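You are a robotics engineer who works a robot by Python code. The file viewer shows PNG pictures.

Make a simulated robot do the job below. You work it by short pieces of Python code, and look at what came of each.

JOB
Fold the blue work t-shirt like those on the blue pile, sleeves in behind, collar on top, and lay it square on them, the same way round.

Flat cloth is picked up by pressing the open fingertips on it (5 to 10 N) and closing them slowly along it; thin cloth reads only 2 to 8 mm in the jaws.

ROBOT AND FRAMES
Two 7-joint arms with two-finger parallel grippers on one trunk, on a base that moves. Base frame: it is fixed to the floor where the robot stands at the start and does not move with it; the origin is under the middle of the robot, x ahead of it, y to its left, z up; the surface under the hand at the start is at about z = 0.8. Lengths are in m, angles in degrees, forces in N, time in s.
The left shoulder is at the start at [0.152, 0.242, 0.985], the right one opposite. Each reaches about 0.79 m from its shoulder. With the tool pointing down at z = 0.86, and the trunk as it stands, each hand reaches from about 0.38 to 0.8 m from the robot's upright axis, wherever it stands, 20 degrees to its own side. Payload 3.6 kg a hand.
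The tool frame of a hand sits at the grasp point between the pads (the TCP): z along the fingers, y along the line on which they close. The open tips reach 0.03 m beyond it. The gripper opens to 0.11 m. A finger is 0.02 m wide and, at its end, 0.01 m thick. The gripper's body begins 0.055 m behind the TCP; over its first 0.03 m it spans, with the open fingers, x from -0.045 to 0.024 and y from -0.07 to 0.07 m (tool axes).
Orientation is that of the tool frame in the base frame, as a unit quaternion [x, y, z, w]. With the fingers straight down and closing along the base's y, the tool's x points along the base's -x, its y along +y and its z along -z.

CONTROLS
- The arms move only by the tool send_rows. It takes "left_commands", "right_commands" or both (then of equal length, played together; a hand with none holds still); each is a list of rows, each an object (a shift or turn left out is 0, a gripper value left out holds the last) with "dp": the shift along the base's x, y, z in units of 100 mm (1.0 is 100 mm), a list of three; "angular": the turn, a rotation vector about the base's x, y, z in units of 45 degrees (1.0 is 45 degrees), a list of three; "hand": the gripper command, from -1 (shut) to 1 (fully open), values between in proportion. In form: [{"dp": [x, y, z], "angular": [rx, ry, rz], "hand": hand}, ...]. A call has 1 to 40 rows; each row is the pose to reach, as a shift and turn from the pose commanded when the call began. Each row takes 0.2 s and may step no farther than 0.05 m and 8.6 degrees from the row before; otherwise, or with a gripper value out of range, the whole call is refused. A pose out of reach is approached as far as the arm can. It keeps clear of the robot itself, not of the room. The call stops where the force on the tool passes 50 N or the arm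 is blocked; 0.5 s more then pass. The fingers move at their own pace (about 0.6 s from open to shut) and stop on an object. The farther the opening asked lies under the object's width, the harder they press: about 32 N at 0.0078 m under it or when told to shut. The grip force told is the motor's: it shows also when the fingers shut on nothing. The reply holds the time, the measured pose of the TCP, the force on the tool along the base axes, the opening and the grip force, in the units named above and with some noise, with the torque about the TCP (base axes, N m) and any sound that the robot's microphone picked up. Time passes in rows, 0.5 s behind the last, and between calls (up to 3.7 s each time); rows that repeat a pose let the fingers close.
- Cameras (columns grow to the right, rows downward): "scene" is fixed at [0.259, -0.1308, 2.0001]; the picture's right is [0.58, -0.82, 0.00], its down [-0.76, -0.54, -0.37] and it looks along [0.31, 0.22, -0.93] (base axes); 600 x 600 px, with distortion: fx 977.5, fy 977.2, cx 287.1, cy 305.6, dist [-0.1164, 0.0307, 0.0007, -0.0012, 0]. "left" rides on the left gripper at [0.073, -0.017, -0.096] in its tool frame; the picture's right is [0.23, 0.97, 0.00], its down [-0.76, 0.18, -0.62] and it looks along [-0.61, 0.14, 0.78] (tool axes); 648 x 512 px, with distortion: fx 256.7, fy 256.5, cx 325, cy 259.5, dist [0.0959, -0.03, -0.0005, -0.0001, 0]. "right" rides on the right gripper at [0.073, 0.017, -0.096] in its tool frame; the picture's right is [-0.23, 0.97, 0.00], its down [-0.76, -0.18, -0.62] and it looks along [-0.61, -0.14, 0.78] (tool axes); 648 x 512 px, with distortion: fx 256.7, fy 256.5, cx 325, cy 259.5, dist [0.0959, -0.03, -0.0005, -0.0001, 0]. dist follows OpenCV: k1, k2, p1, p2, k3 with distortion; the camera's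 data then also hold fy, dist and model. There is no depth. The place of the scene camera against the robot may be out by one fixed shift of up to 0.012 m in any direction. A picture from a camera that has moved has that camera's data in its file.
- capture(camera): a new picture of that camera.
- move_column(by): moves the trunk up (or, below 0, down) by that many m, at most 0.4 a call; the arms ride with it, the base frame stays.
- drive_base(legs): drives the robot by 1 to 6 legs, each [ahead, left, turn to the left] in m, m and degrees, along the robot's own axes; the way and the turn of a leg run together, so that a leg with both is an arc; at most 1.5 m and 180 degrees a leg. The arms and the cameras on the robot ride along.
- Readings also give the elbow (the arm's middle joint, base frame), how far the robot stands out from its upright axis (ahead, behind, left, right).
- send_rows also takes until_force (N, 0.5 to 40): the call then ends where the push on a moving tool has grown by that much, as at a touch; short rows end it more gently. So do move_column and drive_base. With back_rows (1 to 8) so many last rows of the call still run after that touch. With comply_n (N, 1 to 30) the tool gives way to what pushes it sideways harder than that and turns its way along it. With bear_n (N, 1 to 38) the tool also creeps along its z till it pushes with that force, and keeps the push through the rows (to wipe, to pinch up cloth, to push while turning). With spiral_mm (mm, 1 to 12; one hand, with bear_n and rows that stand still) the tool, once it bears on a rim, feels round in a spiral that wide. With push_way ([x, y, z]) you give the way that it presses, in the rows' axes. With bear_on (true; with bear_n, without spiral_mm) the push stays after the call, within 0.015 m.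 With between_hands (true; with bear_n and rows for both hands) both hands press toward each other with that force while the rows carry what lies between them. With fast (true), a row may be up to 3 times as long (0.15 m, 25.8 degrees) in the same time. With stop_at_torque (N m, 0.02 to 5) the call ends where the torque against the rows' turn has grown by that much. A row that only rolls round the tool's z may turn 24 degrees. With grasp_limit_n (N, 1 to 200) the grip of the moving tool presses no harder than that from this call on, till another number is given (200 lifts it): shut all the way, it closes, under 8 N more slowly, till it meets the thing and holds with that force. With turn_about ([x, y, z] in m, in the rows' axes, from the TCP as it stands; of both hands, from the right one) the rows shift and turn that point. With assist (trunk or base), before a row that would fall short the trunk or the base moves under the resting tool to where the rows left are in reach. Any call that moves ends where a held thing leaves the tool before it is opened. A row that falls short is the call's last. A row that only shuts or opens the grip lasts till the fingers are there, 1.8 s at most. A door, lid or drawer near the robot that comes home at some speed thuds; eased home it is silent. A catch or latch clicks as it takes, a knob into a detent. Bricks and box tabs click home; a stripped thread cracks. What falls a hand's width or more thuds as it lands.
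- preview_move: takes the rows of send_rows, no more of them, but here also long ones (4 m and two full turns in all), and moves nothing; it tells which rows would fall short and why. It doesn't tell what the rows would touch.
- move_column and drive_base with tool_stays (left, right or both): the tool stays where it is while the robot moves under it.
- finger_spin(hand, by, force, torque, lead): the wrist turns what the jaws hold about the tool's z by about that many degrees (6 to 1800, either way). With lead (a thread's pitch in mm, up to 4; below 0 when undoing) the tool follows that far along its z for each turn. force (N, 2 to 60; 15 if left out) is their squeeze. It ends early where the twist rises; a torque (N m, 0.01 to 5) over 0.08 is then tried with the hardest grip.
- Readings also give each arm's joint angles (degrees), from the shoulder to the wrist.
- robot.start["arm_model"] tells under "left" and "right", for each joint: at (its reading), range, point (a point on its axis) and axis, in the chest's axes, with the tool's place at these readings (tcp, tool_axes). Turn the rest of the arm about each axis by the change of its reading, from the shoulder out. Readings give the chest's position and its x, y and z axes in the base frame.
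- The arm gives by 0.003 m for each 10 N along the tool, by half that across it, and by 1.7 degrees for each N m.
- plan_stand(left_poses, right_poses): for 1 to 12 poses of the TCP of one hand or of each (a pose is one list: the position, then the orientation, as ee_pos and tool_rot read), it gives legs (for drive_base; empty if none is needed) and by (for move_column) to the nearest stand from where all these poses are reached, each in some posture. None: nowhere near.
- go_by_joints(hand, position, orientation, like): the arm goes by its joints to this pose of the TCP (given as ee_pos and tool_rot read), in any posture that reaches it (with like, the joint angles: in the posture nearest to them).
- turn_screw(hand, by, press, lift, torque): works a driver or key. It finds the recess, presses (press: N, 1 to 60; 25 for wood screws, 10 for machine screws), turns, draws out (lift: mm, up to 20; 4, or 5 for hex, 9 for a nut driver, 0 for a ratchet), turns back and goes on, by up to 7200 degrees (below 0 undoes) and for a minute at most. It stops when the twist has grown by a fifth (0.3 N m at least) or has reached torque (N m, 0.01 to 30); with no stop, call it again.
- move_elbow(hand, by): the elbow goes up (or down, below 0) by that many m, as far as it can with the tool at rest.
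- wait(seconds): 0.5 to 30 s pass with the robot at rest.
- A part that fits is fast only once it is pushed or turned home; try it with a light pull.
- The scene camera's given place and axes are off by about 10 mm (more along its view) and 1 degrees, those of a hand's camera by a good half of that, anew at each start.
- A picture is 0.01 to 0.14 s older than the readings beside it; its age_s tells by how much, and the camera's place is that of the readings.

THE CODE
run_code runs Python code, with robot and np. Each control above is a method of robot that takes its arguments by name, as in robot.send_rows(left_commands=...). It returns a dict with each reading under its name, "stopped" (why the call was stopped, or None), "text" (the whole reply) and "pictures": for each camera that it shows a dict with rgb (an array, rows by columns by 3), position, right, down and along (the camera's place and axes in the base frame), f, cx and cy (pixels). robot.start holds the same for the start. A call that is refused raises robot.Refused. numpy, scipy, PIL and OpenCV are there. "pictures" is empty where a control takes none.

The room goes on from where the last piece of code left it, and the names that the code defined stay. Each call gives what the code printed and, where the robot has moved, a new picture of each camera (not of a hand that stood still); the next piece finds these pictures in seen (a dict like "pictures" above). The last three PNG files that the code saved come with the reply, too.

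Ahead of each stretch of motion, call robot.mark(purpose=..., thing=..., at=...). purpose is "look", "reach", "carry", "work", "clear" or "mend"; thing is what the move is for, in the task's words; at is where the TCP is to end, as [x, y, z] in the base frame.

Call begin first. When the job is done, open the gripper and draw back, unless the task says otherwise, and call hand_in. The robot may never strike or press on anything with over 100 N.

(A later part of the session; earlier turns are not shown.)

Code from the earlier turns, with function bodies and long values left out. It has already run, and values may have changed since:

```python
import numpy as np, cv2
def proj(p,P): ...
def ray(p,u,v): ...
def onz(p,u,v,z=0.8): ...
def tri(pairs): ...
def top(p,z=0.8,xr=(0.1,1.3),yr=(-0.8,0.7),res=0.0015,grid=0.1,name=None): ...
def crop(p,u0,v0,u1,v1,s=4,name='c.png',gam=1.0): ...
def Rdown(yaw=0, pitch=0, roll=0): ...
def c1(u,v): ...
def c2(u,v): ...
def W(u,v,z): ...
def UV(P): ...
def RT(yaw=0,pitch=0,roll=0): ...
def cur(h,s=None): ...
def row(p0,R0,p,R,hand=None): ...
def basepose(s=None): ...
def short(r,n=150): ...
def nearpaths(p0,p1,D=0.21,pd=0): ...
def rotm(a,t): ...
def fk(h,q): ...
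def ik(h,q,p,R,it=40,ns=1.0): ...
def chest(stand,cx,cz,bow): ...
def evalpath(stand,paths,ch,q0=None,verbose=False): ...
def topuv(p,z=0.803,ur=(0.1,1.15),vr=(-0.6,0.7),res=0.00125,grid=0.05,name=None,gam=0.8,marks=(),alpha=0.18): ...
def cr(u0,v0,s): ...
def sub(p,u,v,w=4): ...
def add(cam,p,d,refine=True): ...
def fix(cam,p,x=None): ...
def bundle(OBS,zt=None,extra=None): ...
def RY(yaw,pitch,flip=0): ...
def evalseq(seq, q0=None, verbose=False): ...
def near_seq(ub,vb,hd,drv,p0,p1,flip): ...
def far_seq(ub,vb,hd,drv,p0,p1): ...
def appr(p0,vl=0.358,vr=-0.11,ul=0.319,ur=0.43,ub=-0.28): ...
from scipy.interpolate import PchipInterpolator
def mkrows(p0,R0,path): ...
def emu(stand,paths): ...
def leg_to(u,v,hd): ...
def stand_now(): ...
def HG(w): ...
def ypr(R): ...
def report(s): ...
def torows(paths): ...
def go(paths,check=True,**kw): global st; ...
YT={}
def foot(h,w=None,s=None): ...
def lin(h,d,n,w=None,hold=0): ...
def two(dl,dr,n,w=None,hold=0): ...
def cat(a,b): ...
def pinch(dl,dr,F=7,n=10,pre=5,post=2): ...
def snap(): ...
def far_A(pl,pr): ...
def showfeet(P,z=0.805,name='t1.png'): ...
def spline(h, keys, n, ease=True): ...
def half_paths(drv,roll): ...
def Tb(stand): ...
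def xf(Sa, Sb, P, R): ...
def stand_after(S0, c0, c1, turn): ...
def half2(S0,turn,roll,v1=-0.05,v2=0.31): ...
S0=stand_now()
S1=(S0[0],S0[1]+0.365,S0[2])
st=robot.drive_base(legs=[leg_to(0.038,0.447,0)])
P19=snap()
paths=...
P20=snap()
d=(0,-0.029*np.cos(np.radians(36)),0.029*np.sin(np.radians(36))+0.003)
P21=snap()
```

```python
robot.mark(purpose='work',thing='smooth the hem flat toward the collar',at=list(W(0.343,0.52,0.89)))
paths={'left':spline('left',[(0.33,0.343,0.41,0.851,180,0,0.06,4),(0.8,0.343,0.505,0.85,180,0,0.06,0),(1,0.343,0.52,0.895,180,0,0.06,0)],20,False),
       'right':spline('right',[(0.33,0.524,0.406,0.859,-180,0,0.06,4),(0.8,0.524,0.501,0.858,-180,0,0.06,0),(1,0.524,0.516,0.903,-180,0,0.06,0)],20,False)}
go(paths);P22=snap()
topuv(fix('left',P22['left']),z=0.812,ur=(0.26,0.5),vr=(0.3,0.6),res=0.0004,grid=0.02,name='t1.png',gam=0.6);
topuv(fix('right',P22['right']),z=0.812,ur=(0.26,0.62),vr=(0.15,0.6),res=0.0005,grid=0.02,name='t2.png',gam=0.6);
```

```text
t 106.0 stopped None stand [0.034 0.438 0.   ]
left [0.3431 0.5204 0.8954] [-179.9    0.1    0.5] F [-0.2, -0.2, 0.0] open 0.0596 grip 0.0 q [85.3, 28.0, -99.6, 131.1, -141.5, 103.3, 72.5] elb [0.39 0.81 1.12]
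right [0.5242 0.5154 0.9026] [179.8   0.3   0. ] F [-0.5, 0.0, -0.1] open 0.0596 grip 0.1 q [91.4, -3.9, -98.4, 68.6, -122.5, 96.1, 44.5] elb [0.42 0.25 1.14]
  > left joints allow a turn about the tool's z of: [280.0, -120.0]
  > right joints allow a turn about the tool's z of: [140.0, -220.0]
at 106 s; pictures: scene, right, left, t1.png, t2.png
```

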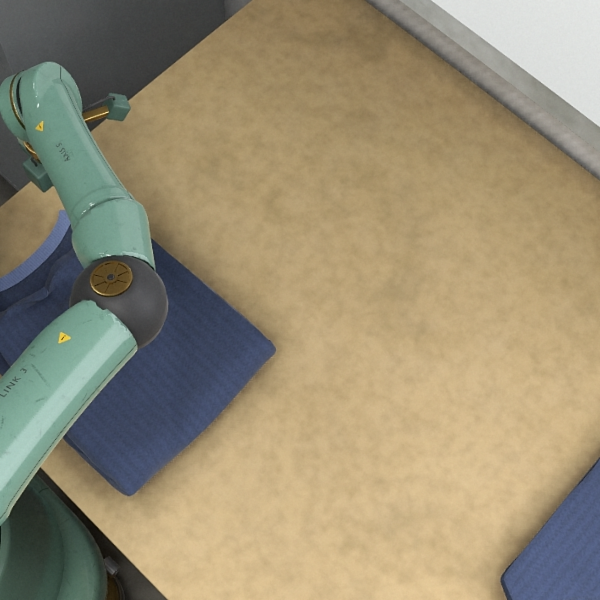

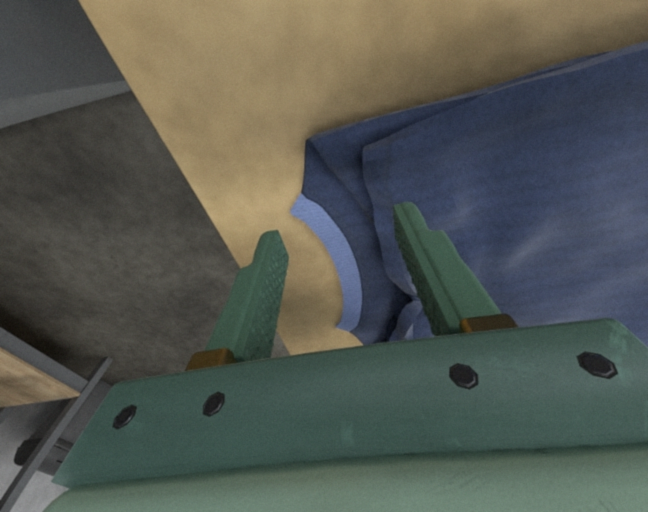

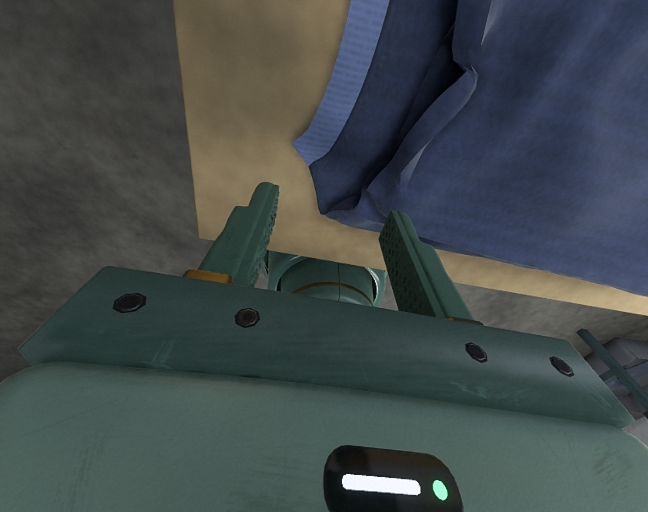

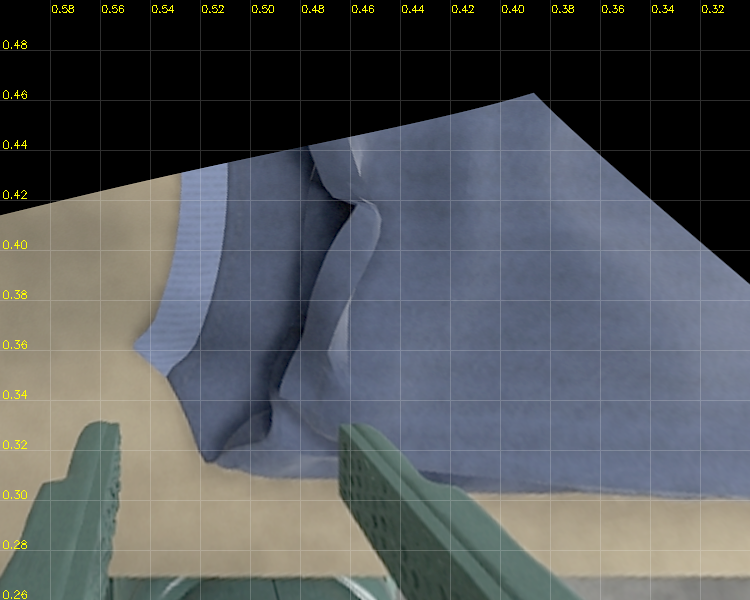

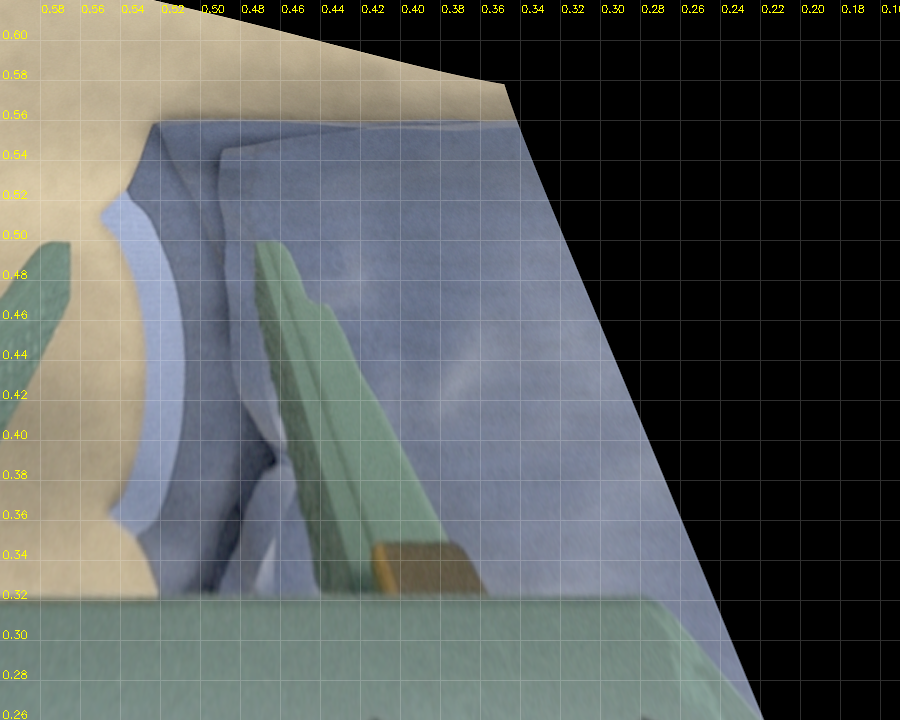

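```python
HS=0.0915
def pair(uc,vc,z,yaw,roll,dzr=0.008):
    # yaw 0: left hand near, right hand far; yaw -90: left hand left, right hand right
    t=np.radians(yaw);d=np.array([np.cos(t),np.sin(t)])*HS
    return {'left':(W(uc-d[0],vc-d[1],z),RT(180+yaw,0,roll)),'right':(W(uc+d[0],vc+d[1],z+dzr),RT(180+yaw,0,roll))}
def seqp(L): return {h:[x[h] for x in L] for h in ('left','right')}
def ridep(Sa,Sb,d): return {h:xf(Sa,Sb,*d[h]) for h in d}
S0=stand_now()
for S1 in [(0.13,-0.335,0),(0.13,-0.30,-10),(0.11,-0.335,0)]:
  for r0,r1 in [(45,25),(55,35),(35,20)]:
    L=[pair(0.436,0.48,0.84,0,20),pair(0.436,0.38,0.98,0,10),pair(0.44,0.30,1.12,0,0),pair(0.48,0.36,1.18,-30,0),pair(0.53,0.42,1.18,-60,0),pair(0.58,0.44,1.18,-90,10)]
    L+=[ridep(S1,S0,x) for x in [pair(0.86,-0.335,1.17,-90,r0),pair(0.86,-0.335,1.13,-90,r0),pair(0.73,-0.335,1.0,-90,(r0+r1)/2),pair(0.59,-0.335,0.875,-90,r1),pair(0.62,-0.335,0.885,-90,0),pair(0.52,-0.335,0.885,-90,0)]]
    print(S1,r0,r1,short(emu(S0,seqp(L)),120))
```

```text
(0.13, -0.335, 0) 45 25 [('l', 'row 7, 8, 9, 10 (row 7: the arm is stretched; short by 0.154 m and 32.0 degrees; another posture of the arm reaches the '), ('r', 'row 7, 8, 9, 10 (row 7: the arm is stretched; short by 0.154 m and 32.0 degrees; another posture of the arm reaches the ')]
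(0.13, -0.335, 0) 55 35 [('l', 'row 7, 8, 9, 10 (row 7: joint 6 at its end (1 is at the shoulder); short by 0.154 m and 41.0 degrees; another posture of'), ('r', 'row 7, 8, 9, 10 (row 7: the arm is stretched; short by 0.157 m and 43.0 degrees; another posture of the arm reaches the ')]
(0.13, -0.335, 0) 35 20 [('l', 'row 7, 8, 9 (row 7: the arm is stretched; short by 0.147 m and 22.0 degrees; another posture of the arm reaches the last'), ('r', 'row 7, 8, 9 (row 7: joint 6 at its end (1 is at the shoulder); short by 0.148 m and 23.0 degrees; another posture of the')]
(0.13, -0.3, -10) 45 25 [('l', 'row 7, 8, 9 (row 7: the arm is stretched; short by 0.146 m and 31.0 degrees; another posture of the arm reaches the last'), ('r', 'row 7, 8, 9, 10 (row 7: joint 6 at its end (1 is at the shoulder); short by 0.182 m and 34.0 degrees; another posture of')]
(0.13, -0.3, -10) 55 35 [('l', 'row 7, 8, 9, 10 (row 7: the arm is stretched; short by 0.151 m and 41.0 degrees; another posture of the arm reaches the '), ('r', 'row 7, 8, 9, 10 (row 7: the arm is stretched; short by 0.187 m and 45.0 degrees; another posture of the arm reaches the ')]
(0.13, -0.3, -10) 35 20 [('l', 'row 7, 8, 9 (row 7: the arm is stretched; short by 0.141 m and 22.0 degrees; another posture of the arm reaches the last'), ('r', 'row 7, 8, 9, 10 (row 7: the arm is stretched; short by 0.179 m and 25.0 degrees; another posture of the arm reaches the ')]
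(0.11, -0.335, 0) 45 25 [('l', 'row 7, 8, 9, 10 (row 7: the arm is stretched; short by 0.171 m and 32.0 degrees; the last pose is in reach with the trun'), ('r', 'row 7, 8, 9, 10 (row 7: the arm is stretched; short by 0.171 m and 32.0 degrees; another posture of the arm reaches the ')]
(0.11, -0.335, 0) 55 35 [('l', 'row 7, 8, 9, 10 (row 7: the arm is stretched; short by 0.174 m and 43.0 degrees; the last pose is in reach with the trun'), ('r', 'row 7, 8, 9, 10 (row 7: the arm is stretched; short by 0.176 m and 43.0 degrees; another posture of the arm reaches the ')]
(0.11, -0.335, 0) 35 20 [('l', 'row 7, 8, 9, 10 (row 7: the arm is stretched; short by 0.167 m and 22.0 degrees; the last pose is in reach with the trun'), ('r', 'row 7, 8, 9, 10 (row 7: the arm is stretched; short by 0.167 m and 23.0 degrees; another posture of the arm reaches the ')]
at 106 s; pictures: scene
```

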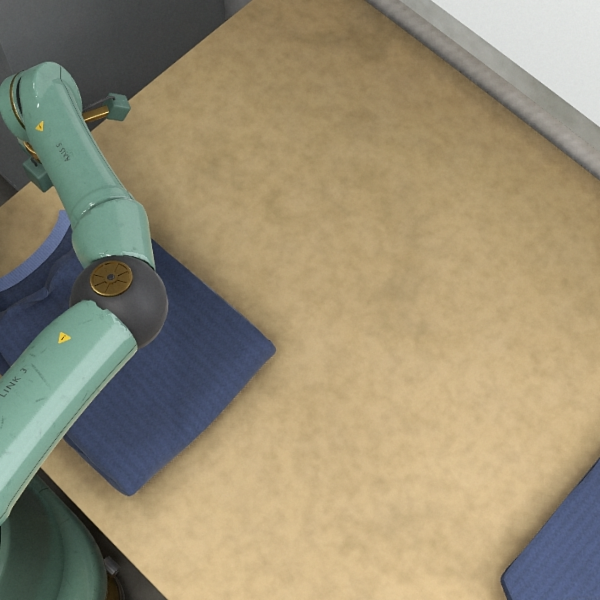

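```python
for S1 in [(0.13,-0.335,0),(0.13,-0.30,-10),(0.11,-0.335,0)]:
  for r0,r1 in [(45,25),(55,35),(35,20)]:
    L=[pair(0.436,0.48,0.84,0,20),pair(0.436,0.38,0.98,0,10),pair(0.44,0.30,1.12,0,0),pair(0.48,0.36,1.18,-30,0),pair(0.53,0.42,1.18,-60,0),pair(0.58,0.44,1.18,-90,-10)]
    L+=[ridep(S1,S0,x) for x in [pair(0.86,-0.335,1.17,-90,-r0),pair(0.86,-0.335,1.13,-90,-r0),pair(0.73,-0.335,1.0,-90,-(r0+r1)/2),pair(0.59,-0.335,0.875,-90,-r1),pair(0.62,-0.335,0.885,-90,0),pair(0.52,-0.335,0.885,-90,0)]]
    print(S1,r0,r1,short(emu(S0,seqp(L)),120))
```

```text
(0.13, -0.335, 0) 45 25 [('l', 'None'), ('r', 'None')]
(0.13, -0.335, 0) 55 35 [('l', 'None'), ('r', 'row 10 (row 10: joint 5, 7 at its end (1 is at the shoulder); short by 0.049 m and 2.0 degrees; another posture of the a')]
(0.13, -0.335, 0) 35 20 [('l', 'None'), ('r', 'None')]
(0.13, -0.3, -10) 45 25 [('l', 'None'), ('r', 'None')]
(0.13, -0.3, -10) 55 35 [('l', 'None'), ('r', 'None')]
(0.13, -0.3, -10) 35 20 [('l', 'None'), ('r', 'row 7, 8 (row 7: the arm is stretched; short by 0.023 m and 3.0 degrees; another posture of the arm reaches the last pos')]
(0.11, -0.335, 0) 45 25 [('l', 'None'), ('r', 'None')]
(0.11, -0.335, 0) 55 35 [('l', 'None'), ('r', 'row 10 (row 10: joint 5, 7 at its end (1 is at the shoulder); short by 0.023 m and 1.0 degrees; another posture of the a')]
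(0.11, -0.335, 0) 35 20 [('l', 'None'), ('r', 'None')]
at 106 s; pictures: scene
```

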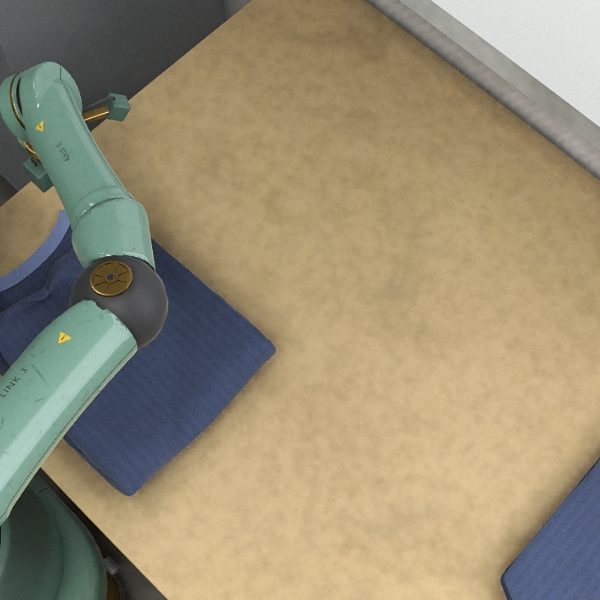

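```python
robot.mark(purpose='reach',thing='both shoulders and the hem of the folded t-shirt',at=list(W(0.345,0.491,0.832)))
paths={'left':spline('left',[(0.7,0.345,0.4915,0.866,180,0,0.05,6),(1,0.345,0.4915,0.852,180,0,0.05,6)],5),
       'right':spline('right',[(0.7,0.527,0.4935,0.874,-180,0,0.05,6),(1,0.527,0.4935,0.86,-180,0,0.05,6)],5)}
go(paths)
T0={h:(np.array(st[h+'_force']),np.array(st[h+'_wrist_torque'])) for h in ('left','right')}
go(two((0,0,-0.024),(0,0,-0.024),4),until_force=3)
go(two((0,0,0),(0,0,0),5),bear_n=8,push_way=[0,0,-1])
for h in T0: print(h,'F',UV(np.array(st[h+'_force'])-T0[h][0]),'T',UV(np.array(st[h+'_wrist_torque'])-T0[h][1]))
P23=snap()
```

```text
t 107.5 stopped None stand [0.034 0.438 0.   ]
left [0.3459 0.4915 0.8511] [-180.     0.2    5.8] F [0.1, -0.1, 0.2] open 0.0495 grip 0.0 q [77.7, 25.8, -100.8, 125.3, -146.6, 95.5, 73.7] elb [0.38 0.8  1.08]
right [0.527  0.4936 0.8604] [-179.9   -0.2    6. ] F [-0.3, 0.2, -0.3] open 0.0506 grip 0.0 q [88.2, -5.1, -102.5, 65.0, -126.1, 97.0, 42.7] elb [0.41 0.26 1.12]
  > left joints allow a turn about the tool's z of: [300.0, -110.0]
  > right joints allow a turn about the tool's z of: [140.0, -220.0]
t 109.3 stopped stopped in row 4 (left hand): the force on the tool changed by as much as was asked; the commanded pose now lies on the row's line, as far along as the tool got stand [0.034 0.438 0.   ]
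left [0.3452 0.4915 0.8336] [-180.     0.     5.9] F [0.2, -0.5, 2.6] open 0.0497 grip 0.2 q [75.7, 25.8, -102.0, 123.6, -148.5, 93.6, 73.6] elb [0.38 0.79 1.07]
right [0.5267 0.4936 0.8413] [-179.9   -0.2    6. ] F [-0.2, -0.1, 1.2] open 0.0506 grip 0.0 q [86.0, -5.9, -103.3, 62.7, -126.6, 95.2, 42.7] elb [0.41 0.26 1.11]
  > left joints allow a turn about the tool's z of: [300.0, -110.0]
  > right joints allow a turn about the tool's z of: [140.0, -220.0]
  > stopped in row 4 (left hand): the force on the tool changed by as much as was asked; the commanded pose now lies on the row's line, as far along as the tool got
t 110.5 stopped None stand [0.034 0.438 0.   ]
left [0.3453 0.4912 0.8322] [-180.    -0.1    6. ] F [1.1, 0.0, 7.3] open 0.0497 grip 0.2 q [75.4, 25.9, -102.1, 123.5, -148.8, 93.3, 73.6] elb [0.38 0.8  1.07]
right [0.5268 0.4937 0.8392] [-179.9   -0.2    6.1] F [-0.9, -1.1, 7.9] open 0.0506 grip 0.1 q [85.7, -6.2, -103.4, 62.0, -126.6, 94.9, 42.5] elb [0.41 0.26 1.11]
  > left joints allow a turn about the tool's z of: [300.0, -110.0]
  > right joints allow a turn about the tool's z of: [140.0, -220.0]
left F [0.9755 0.2416 7.1   ] T [-0.1611 -0.0737  0.01  ]
right F [-0.4084 -1.3723  8.2   ] T [-0.0538  0.0226  0.    ]
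at 111 s; pictures: scene, right, left
```

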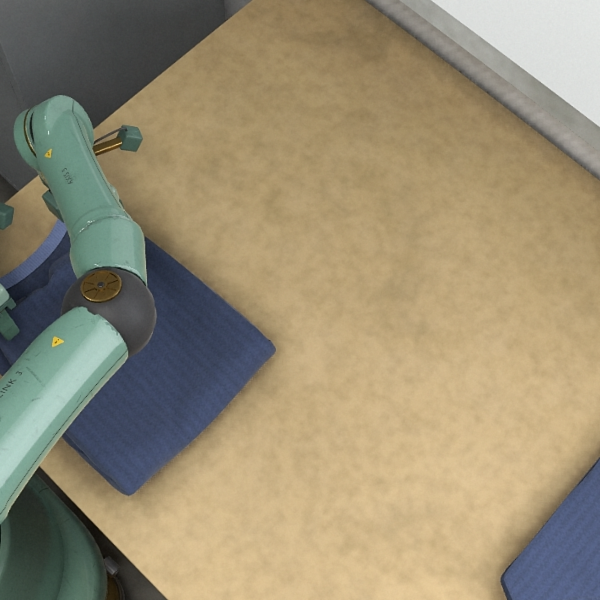

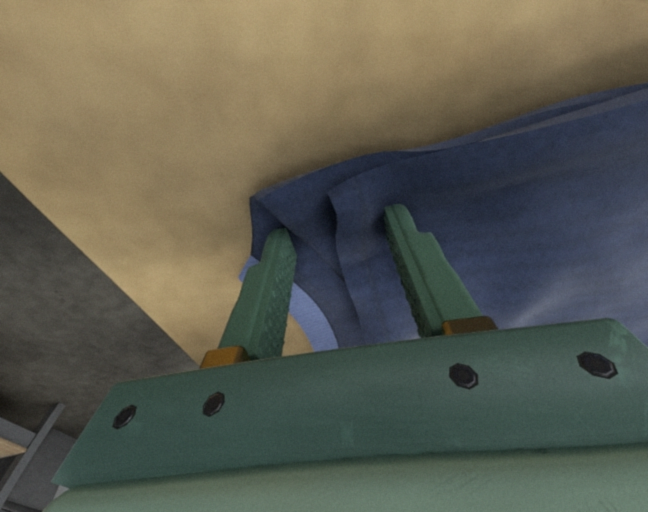

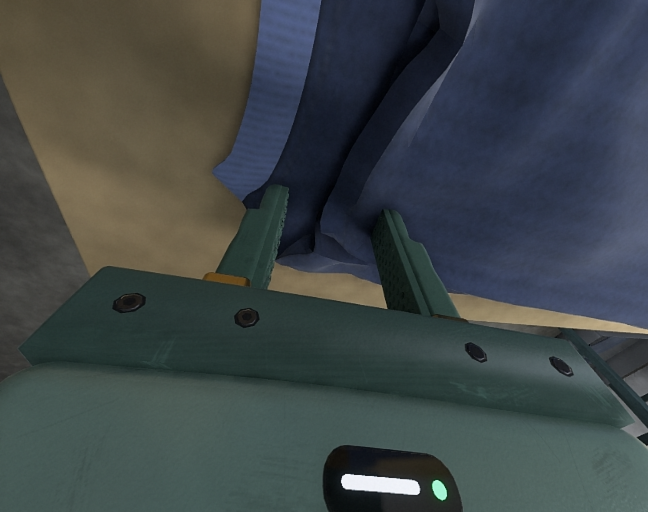

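```python
pa={}
for h,dh in (('left',0.0085),('right',0.0066)):
    p,R=cur(h);c=UV(p);r=np.radians(ypr(R)[2]);g=0.05
    Pin=c[1:]-0.03*np.array([np.sin(r),np.cos(r)])-g/2*np.array([np.cos(r),-np.sin(r)])
    gs=[0.05]*3+list(np.linspace(0.05,0,10)[1:])+[0]*3;L=[]
    for g in gs:
        ge=max(g,0.007);r=min(np.arcsin(dh/(ge+0.01)),np.radians(21))
        x=Pin+0.03*np.array([np.sin(r),np.cos(r)])+ge/2*np.array([np.cos(r),-np.sin(r)])
        L.append((W(c[0],*x),RT(180,0,np.degrees(r)),HG(g) if g>0 else -1))
    pa[h]=L
go(pa,bear_n=8,push_way=[0,0,-1]);P24=snap()
crop(P24['left'],200,0,480,300,3,'c1.png',0.55)
crop(P24['right'],220,120,460,360,4,'c2.png',0.6)
```

```text
t 118.5 stopped None stand [0.034 0.438 0.   ]
left [0.3448 0.478  0.831 ] [179.9  -0.1  21. ] F [0.6, 0.7, 8.4] open 0.0076 grip 9.5 q [67.2, 33.6, -96.0, 125.7, -148.5, 78.0, 72.5] elb [0.34 0.83 1.04]
right [0.5269 0.4817 0.8377] [-180.     0.1   20.9] F [0.2, 1.3, 8.0] open 0.0062 grip 7.9 q [87.7, -16.1, -113.1, 49.4, -126.3, 105.9, 34.9] elb [0.39 0.31 1.12]
  > left joints allow a turn about the tool's z of: [310.0, -120.0]
  > right joints allow a turn about the tool's z of: [150.0, -210.0]
at 119 s; pictures: scene, right, left, c1.png, c2.png
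```

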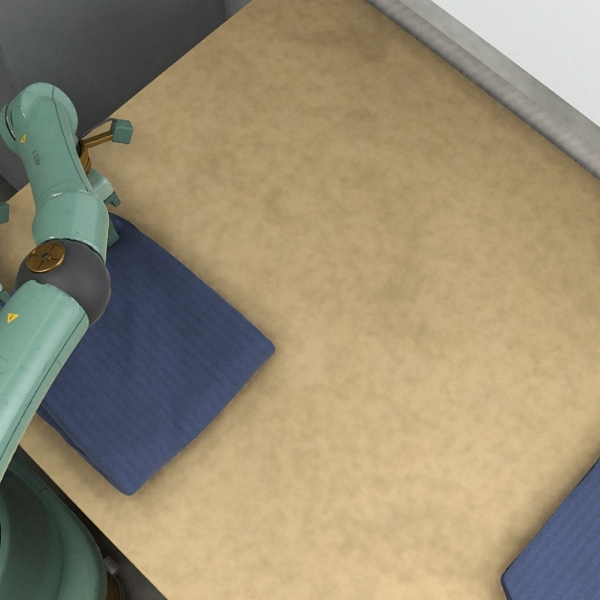

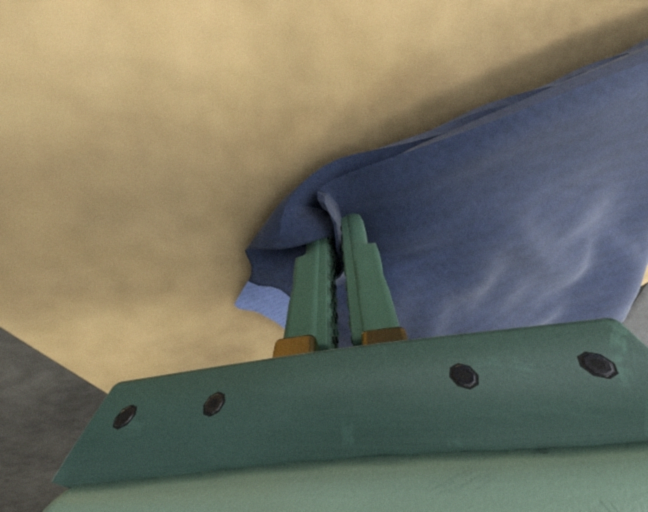

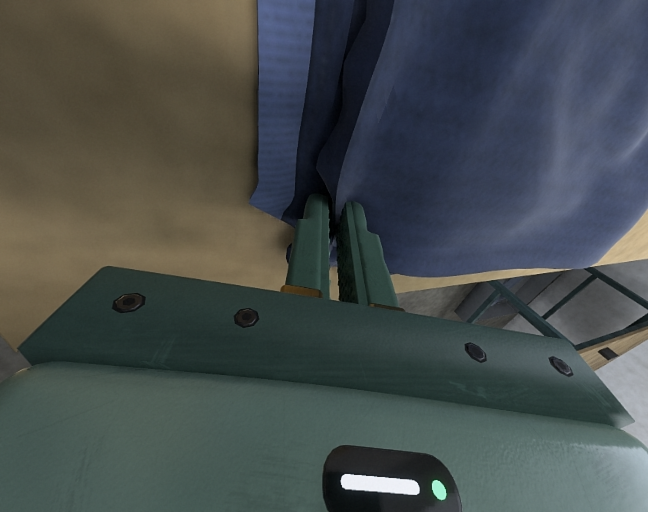

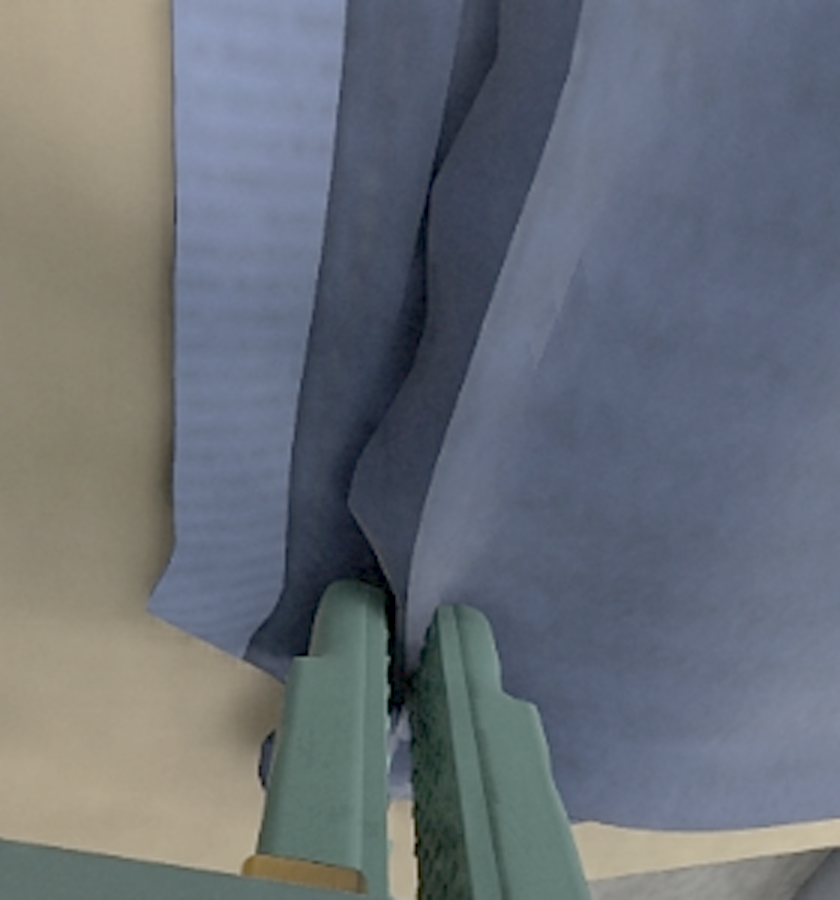

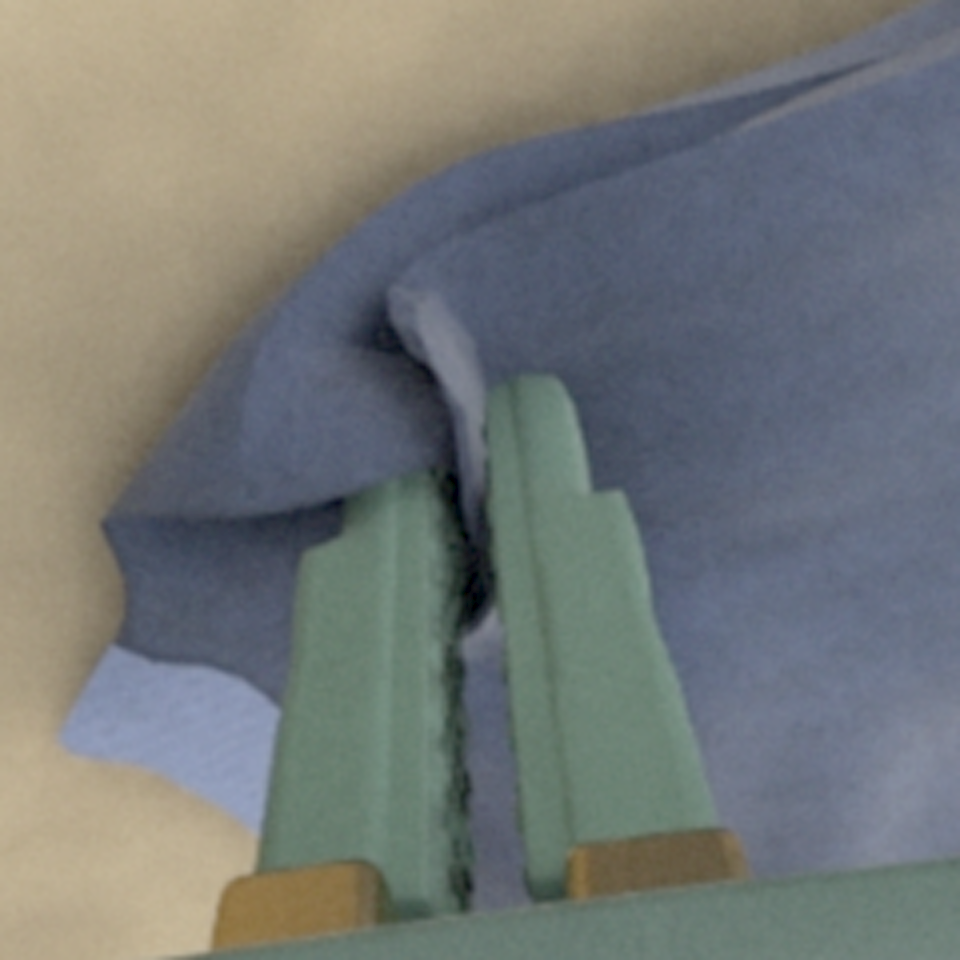

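```python
r=fix('right',P24['right'])
print([UV(onz(r,*uv,0.805)) for uv in [(246,250),(236,304)]])
robot.mark(purpose='carry',thing='folded t-shirt to the blue pile',at=list(W(0.6,-0.245,0.875)))
paths={'left':spline('left',[(1,0.345,0.455,0.885,180,0,0,14)],7),
       'right':spline('right',[(1,0.527,0.458,0.892,-180,0,0,14)],7)}
go(paths);P25=snap()
crop(P25['left'],150,0,480,300,3,'c1.png',0.55)
crop(P25['right'],180,100,460,360,4,'c2.png',0.6)
```

```text
[array([0.5334, 0.5158, 0.805 ]), array([0.5032, 0.5347, 0.805 ])]
t 120.4 stopped None stand [0.034 0.438 0.   ]
left [0.3453 0.4547 0.8828] [-179.9   -0.1   13.9] F [0.2, -0.1, -0.3] open 0.0067 grip 6.6 q [76.5, 24.3, -94.6, 126.7, -145.0, 92.9, 75.6] elb [0.38 0.79 1.07]
right [0.527  0.4568 0.8883] [179.9   0.1  14.1] F [-0.3, -0.1, -0.6] open 0.0053 grip 5.3 q [94.5, -3.3, -107.0, 69.3, -124.7, 104.7, 40.9] elb [0.42 0.25 1.16]
  > left joints allow a turn about the tool's z of: [330.0, -120.0]
  > right joints allow a turn about the tool's z of: [150.0, -210.0]
at 121 s; pictures: scene, right, left, c1.png, c2.png
```

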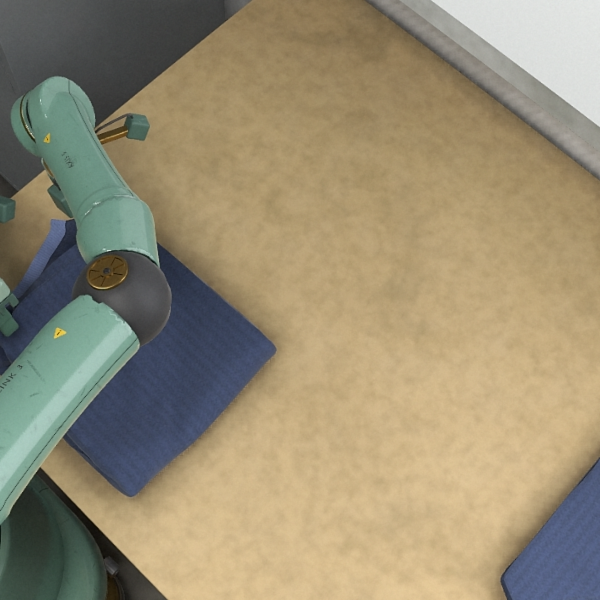

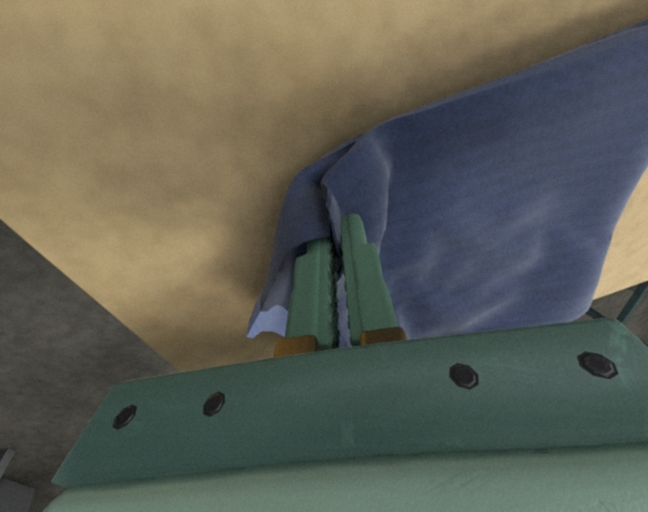

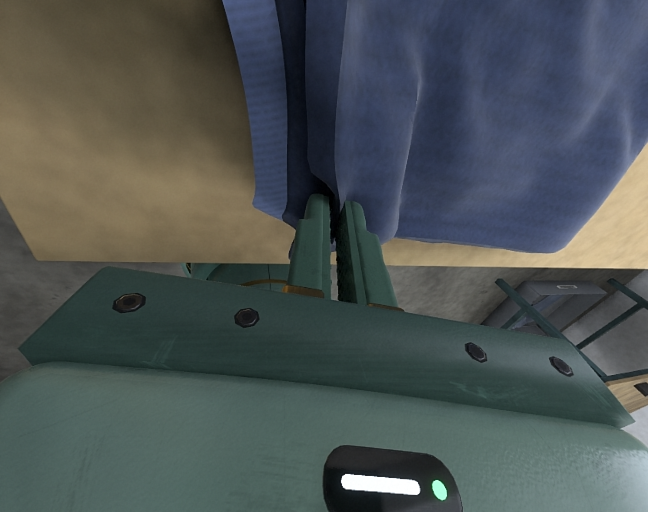

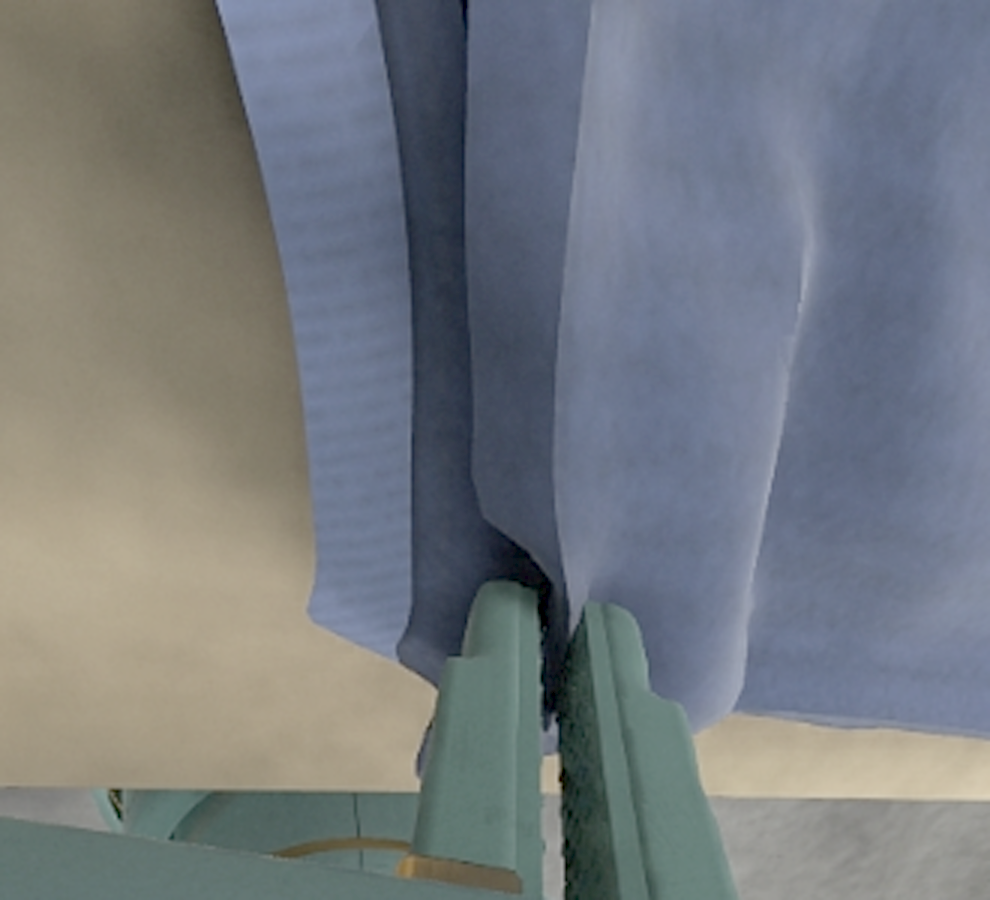

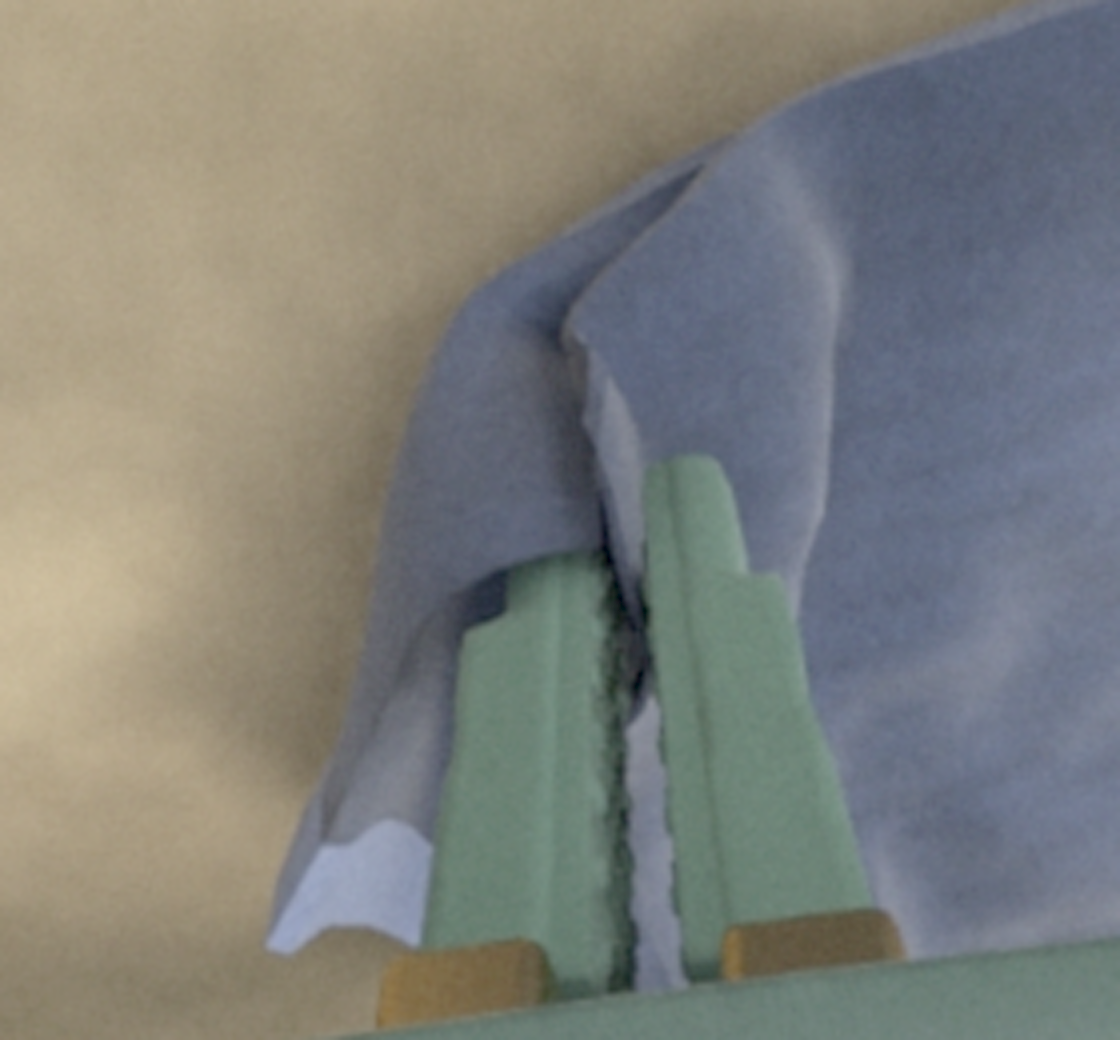

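```python
crop(P25['scene'],0,180,140,360,6,'c1.png',0.6)
r=fix('right',P25['right']);s=fix('scene',P25['scene']);l=fix('left',P25['left'])
a=cr(180,100,4)
for q in [(52,220),(65,221)]:
    for p in [(268,948),(320,845),(390,820)]:
        X,e=tri([(r,*a(*p)),(s,*q)]);print(q,p,UV(X),e)
```

```text
(52, 220) (268, 948) [0.481  0.5159 0.8676] [array([ 0.5, -0.5]), array([-0.2, -0.2])]
(52, 220) (320, 845) [0.4835 0.5127 0.8575] [array([-9. ,  8.5]), array([4.4, 3.6])]
(52, 220) (390, 820) [0.484  0.5048 0.8619] [array([-14.4,  15.1]), array([7.9, 5.5])]
(65, 221) (268, 948) [0.491  0.5062 0.8737] [array([ 9.9, -8.3]), array([-3.6, -3.7])]
(65, 221) (320, 845) [0.4928 0.5038 0.8632] [array([-0.7,  0.6]), array([0.3, 0.2])]
(65, 221) (390, 820) [0.4929 0.4967 0.8665] [array([-6.5,  6.7]), array([3.3, 2.4])]
at 121 s; pictures: c1.png
```

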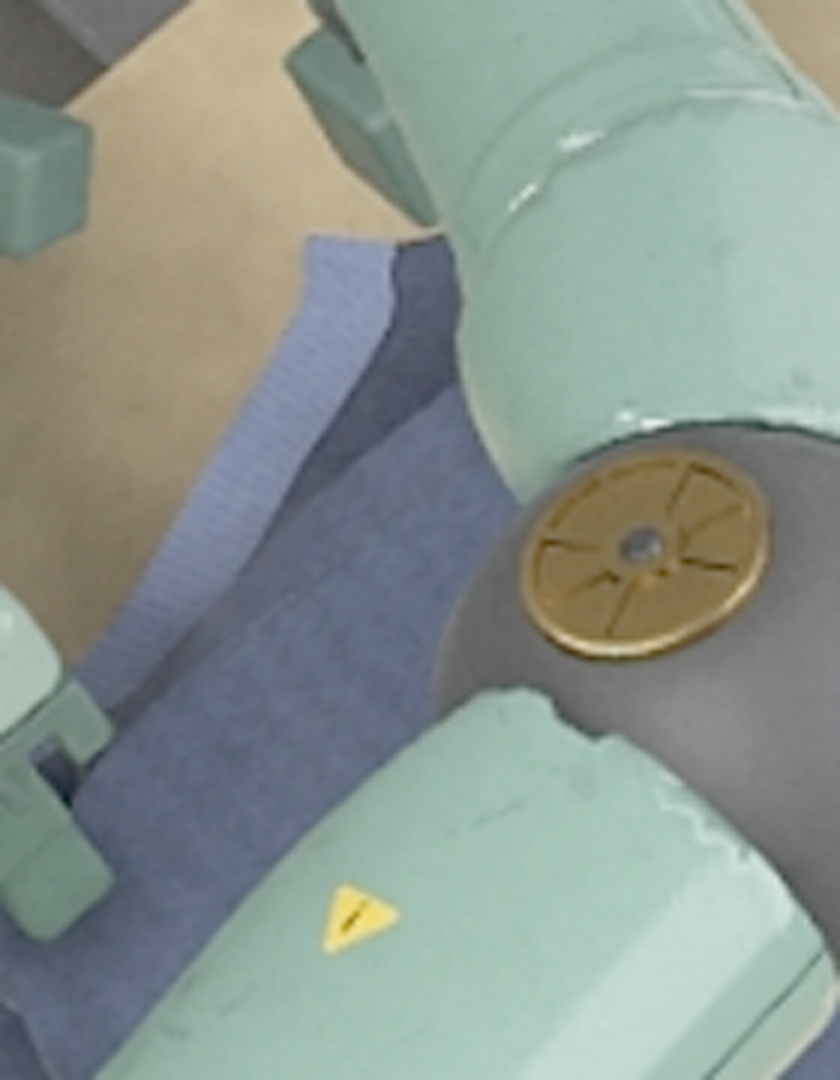

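```python
paths={'left':spline('left',[(0.5,0.345,0.36,1.01,180,0,0,4),(1,0.345,0.30,1.145,180,0,0,0)],18),
       'right':spline('right',[(0.5,0.53,0.362,1.017,-180,0,0,4),(1,0.532,0.302,1.152,-180,0,0,0)],18)}
go(paths);P26=snap()
```

```text
t 124.6 stopped None stand [0.034 0.438 0.   ]
left [0.3456 0.2996 1.1445] [179.9   0.4  -0.3] F [0.1, -0.4, -1.0] open 0.0064 grip 5.5 q [115.5, -14.4, -76.7, 86.6, -116.5, 123.9, 61.1] elb [0.39 0.58 1.28]
right [0.5316 0.3009 1.1523] [-179.9   -0.2   -0. ] F [-0.3, 0.3, -0.8] open 0.0053 grip 5.8 q [123.0, 31.1, -95.9, 91.7, -109.0, 118.5, 20.7] elb [0.37 0.07 1.3 ]
  > left joints allow a turn about the tool's z of: [230.0, -130.0]
  > right joints allow a turn about the tool's z of: [180.0, -190.0]
at 125 s; pictures: scene, right, left
```

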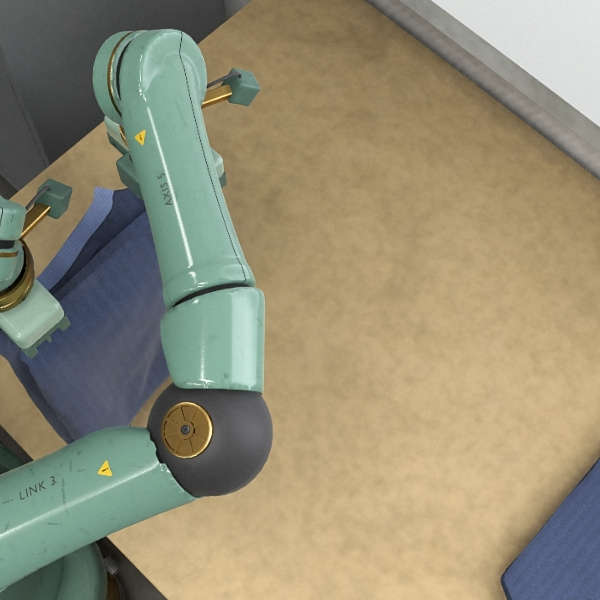

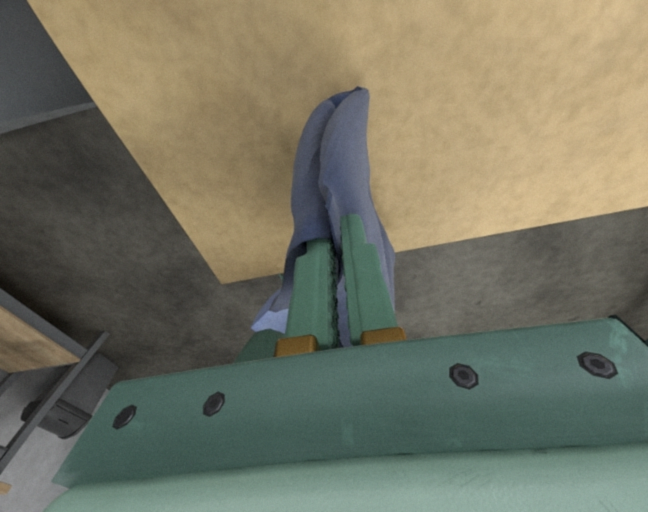

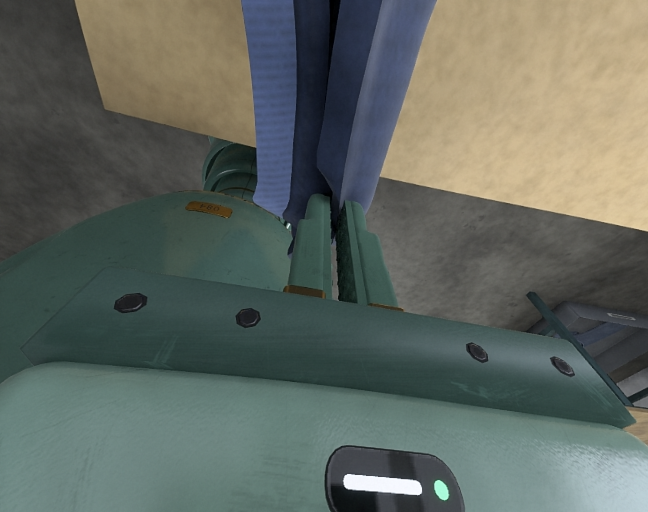

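```python
HS=0.093
S0=stand_now();S1=(0.10,-0.295,0)
L=[pair(0.48,0.34,1.18,-30,0),pair(0.53,0.38,1.19,-60,-3),pair(0.60,0.398,1.19,-90,-12)]
L+=[ridep(S1,S0,x) for x in [pair(0.86,-0.335,1.18,-90,-48),pair(0.86,-0.335,1.13,-90,-48),pair(0.73,-0.335,1.0,-90,-40),pair(0.585,-0.335,0.875,-90,-30),pair(0.62,-0.335,0.885,-90,0),pair(0.52,-0.335,0.885,-90,0)]]
r=emu(S0,seqp(L));print(r['text']);assert 'every row' in r['text']
def pairpath(keys,n,start):
    K=np.array([[0,*start]]+[list(k) for k in keys],float);f=PchipInterpolator(K[:,0],K[:,1:]);t=np.arange(1,n+1)/n;t=0.4*t+0.6*(3*t**2-2*t**3)
    return seqp([{h:(*w,-1) for h,w in pair(*x).items()} for x in f(t)])
YT.update(left=90,right=-270)
go(pairpath([(0.35,0.48,0.345,1.18,-30,0),(1,0.60,0.398,1.19,-90,-12)],22,(0.4386,0.3003,1.1445,0,0)))
P27=snap()
```

```text
every row is in reach
t 130.9 stopped None stand [0.034 0.438 0.   ]
left [0.6008 0.491  1.1899] [ 90.  -0. -12.] F [0.1, -0.2, -0.7] open 0.0037 grip 32.0 q [125.6, 11.3, -97.3, 69.4, -110.8, 111.3, -69.0] elb [0.39 0.72 1.32]
right [0.6012 0.306  1.1965] [ 90.    0.  -11.9] F [-0.5, 0.4, -1.2] open 0.0053 grip 5.0 q [120.0, 25.3, -86.8, 78.0, -125.3, 122.7, 101.1] elb [0.38 0.09 1.3 ]
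  > left joints allow a turn about the tool's z of: [100.0, -260.0]
  > right joints allow a turn about the tool's z of: [90.0, -280.0]
at 131 s; pictures: scene, right, left
```

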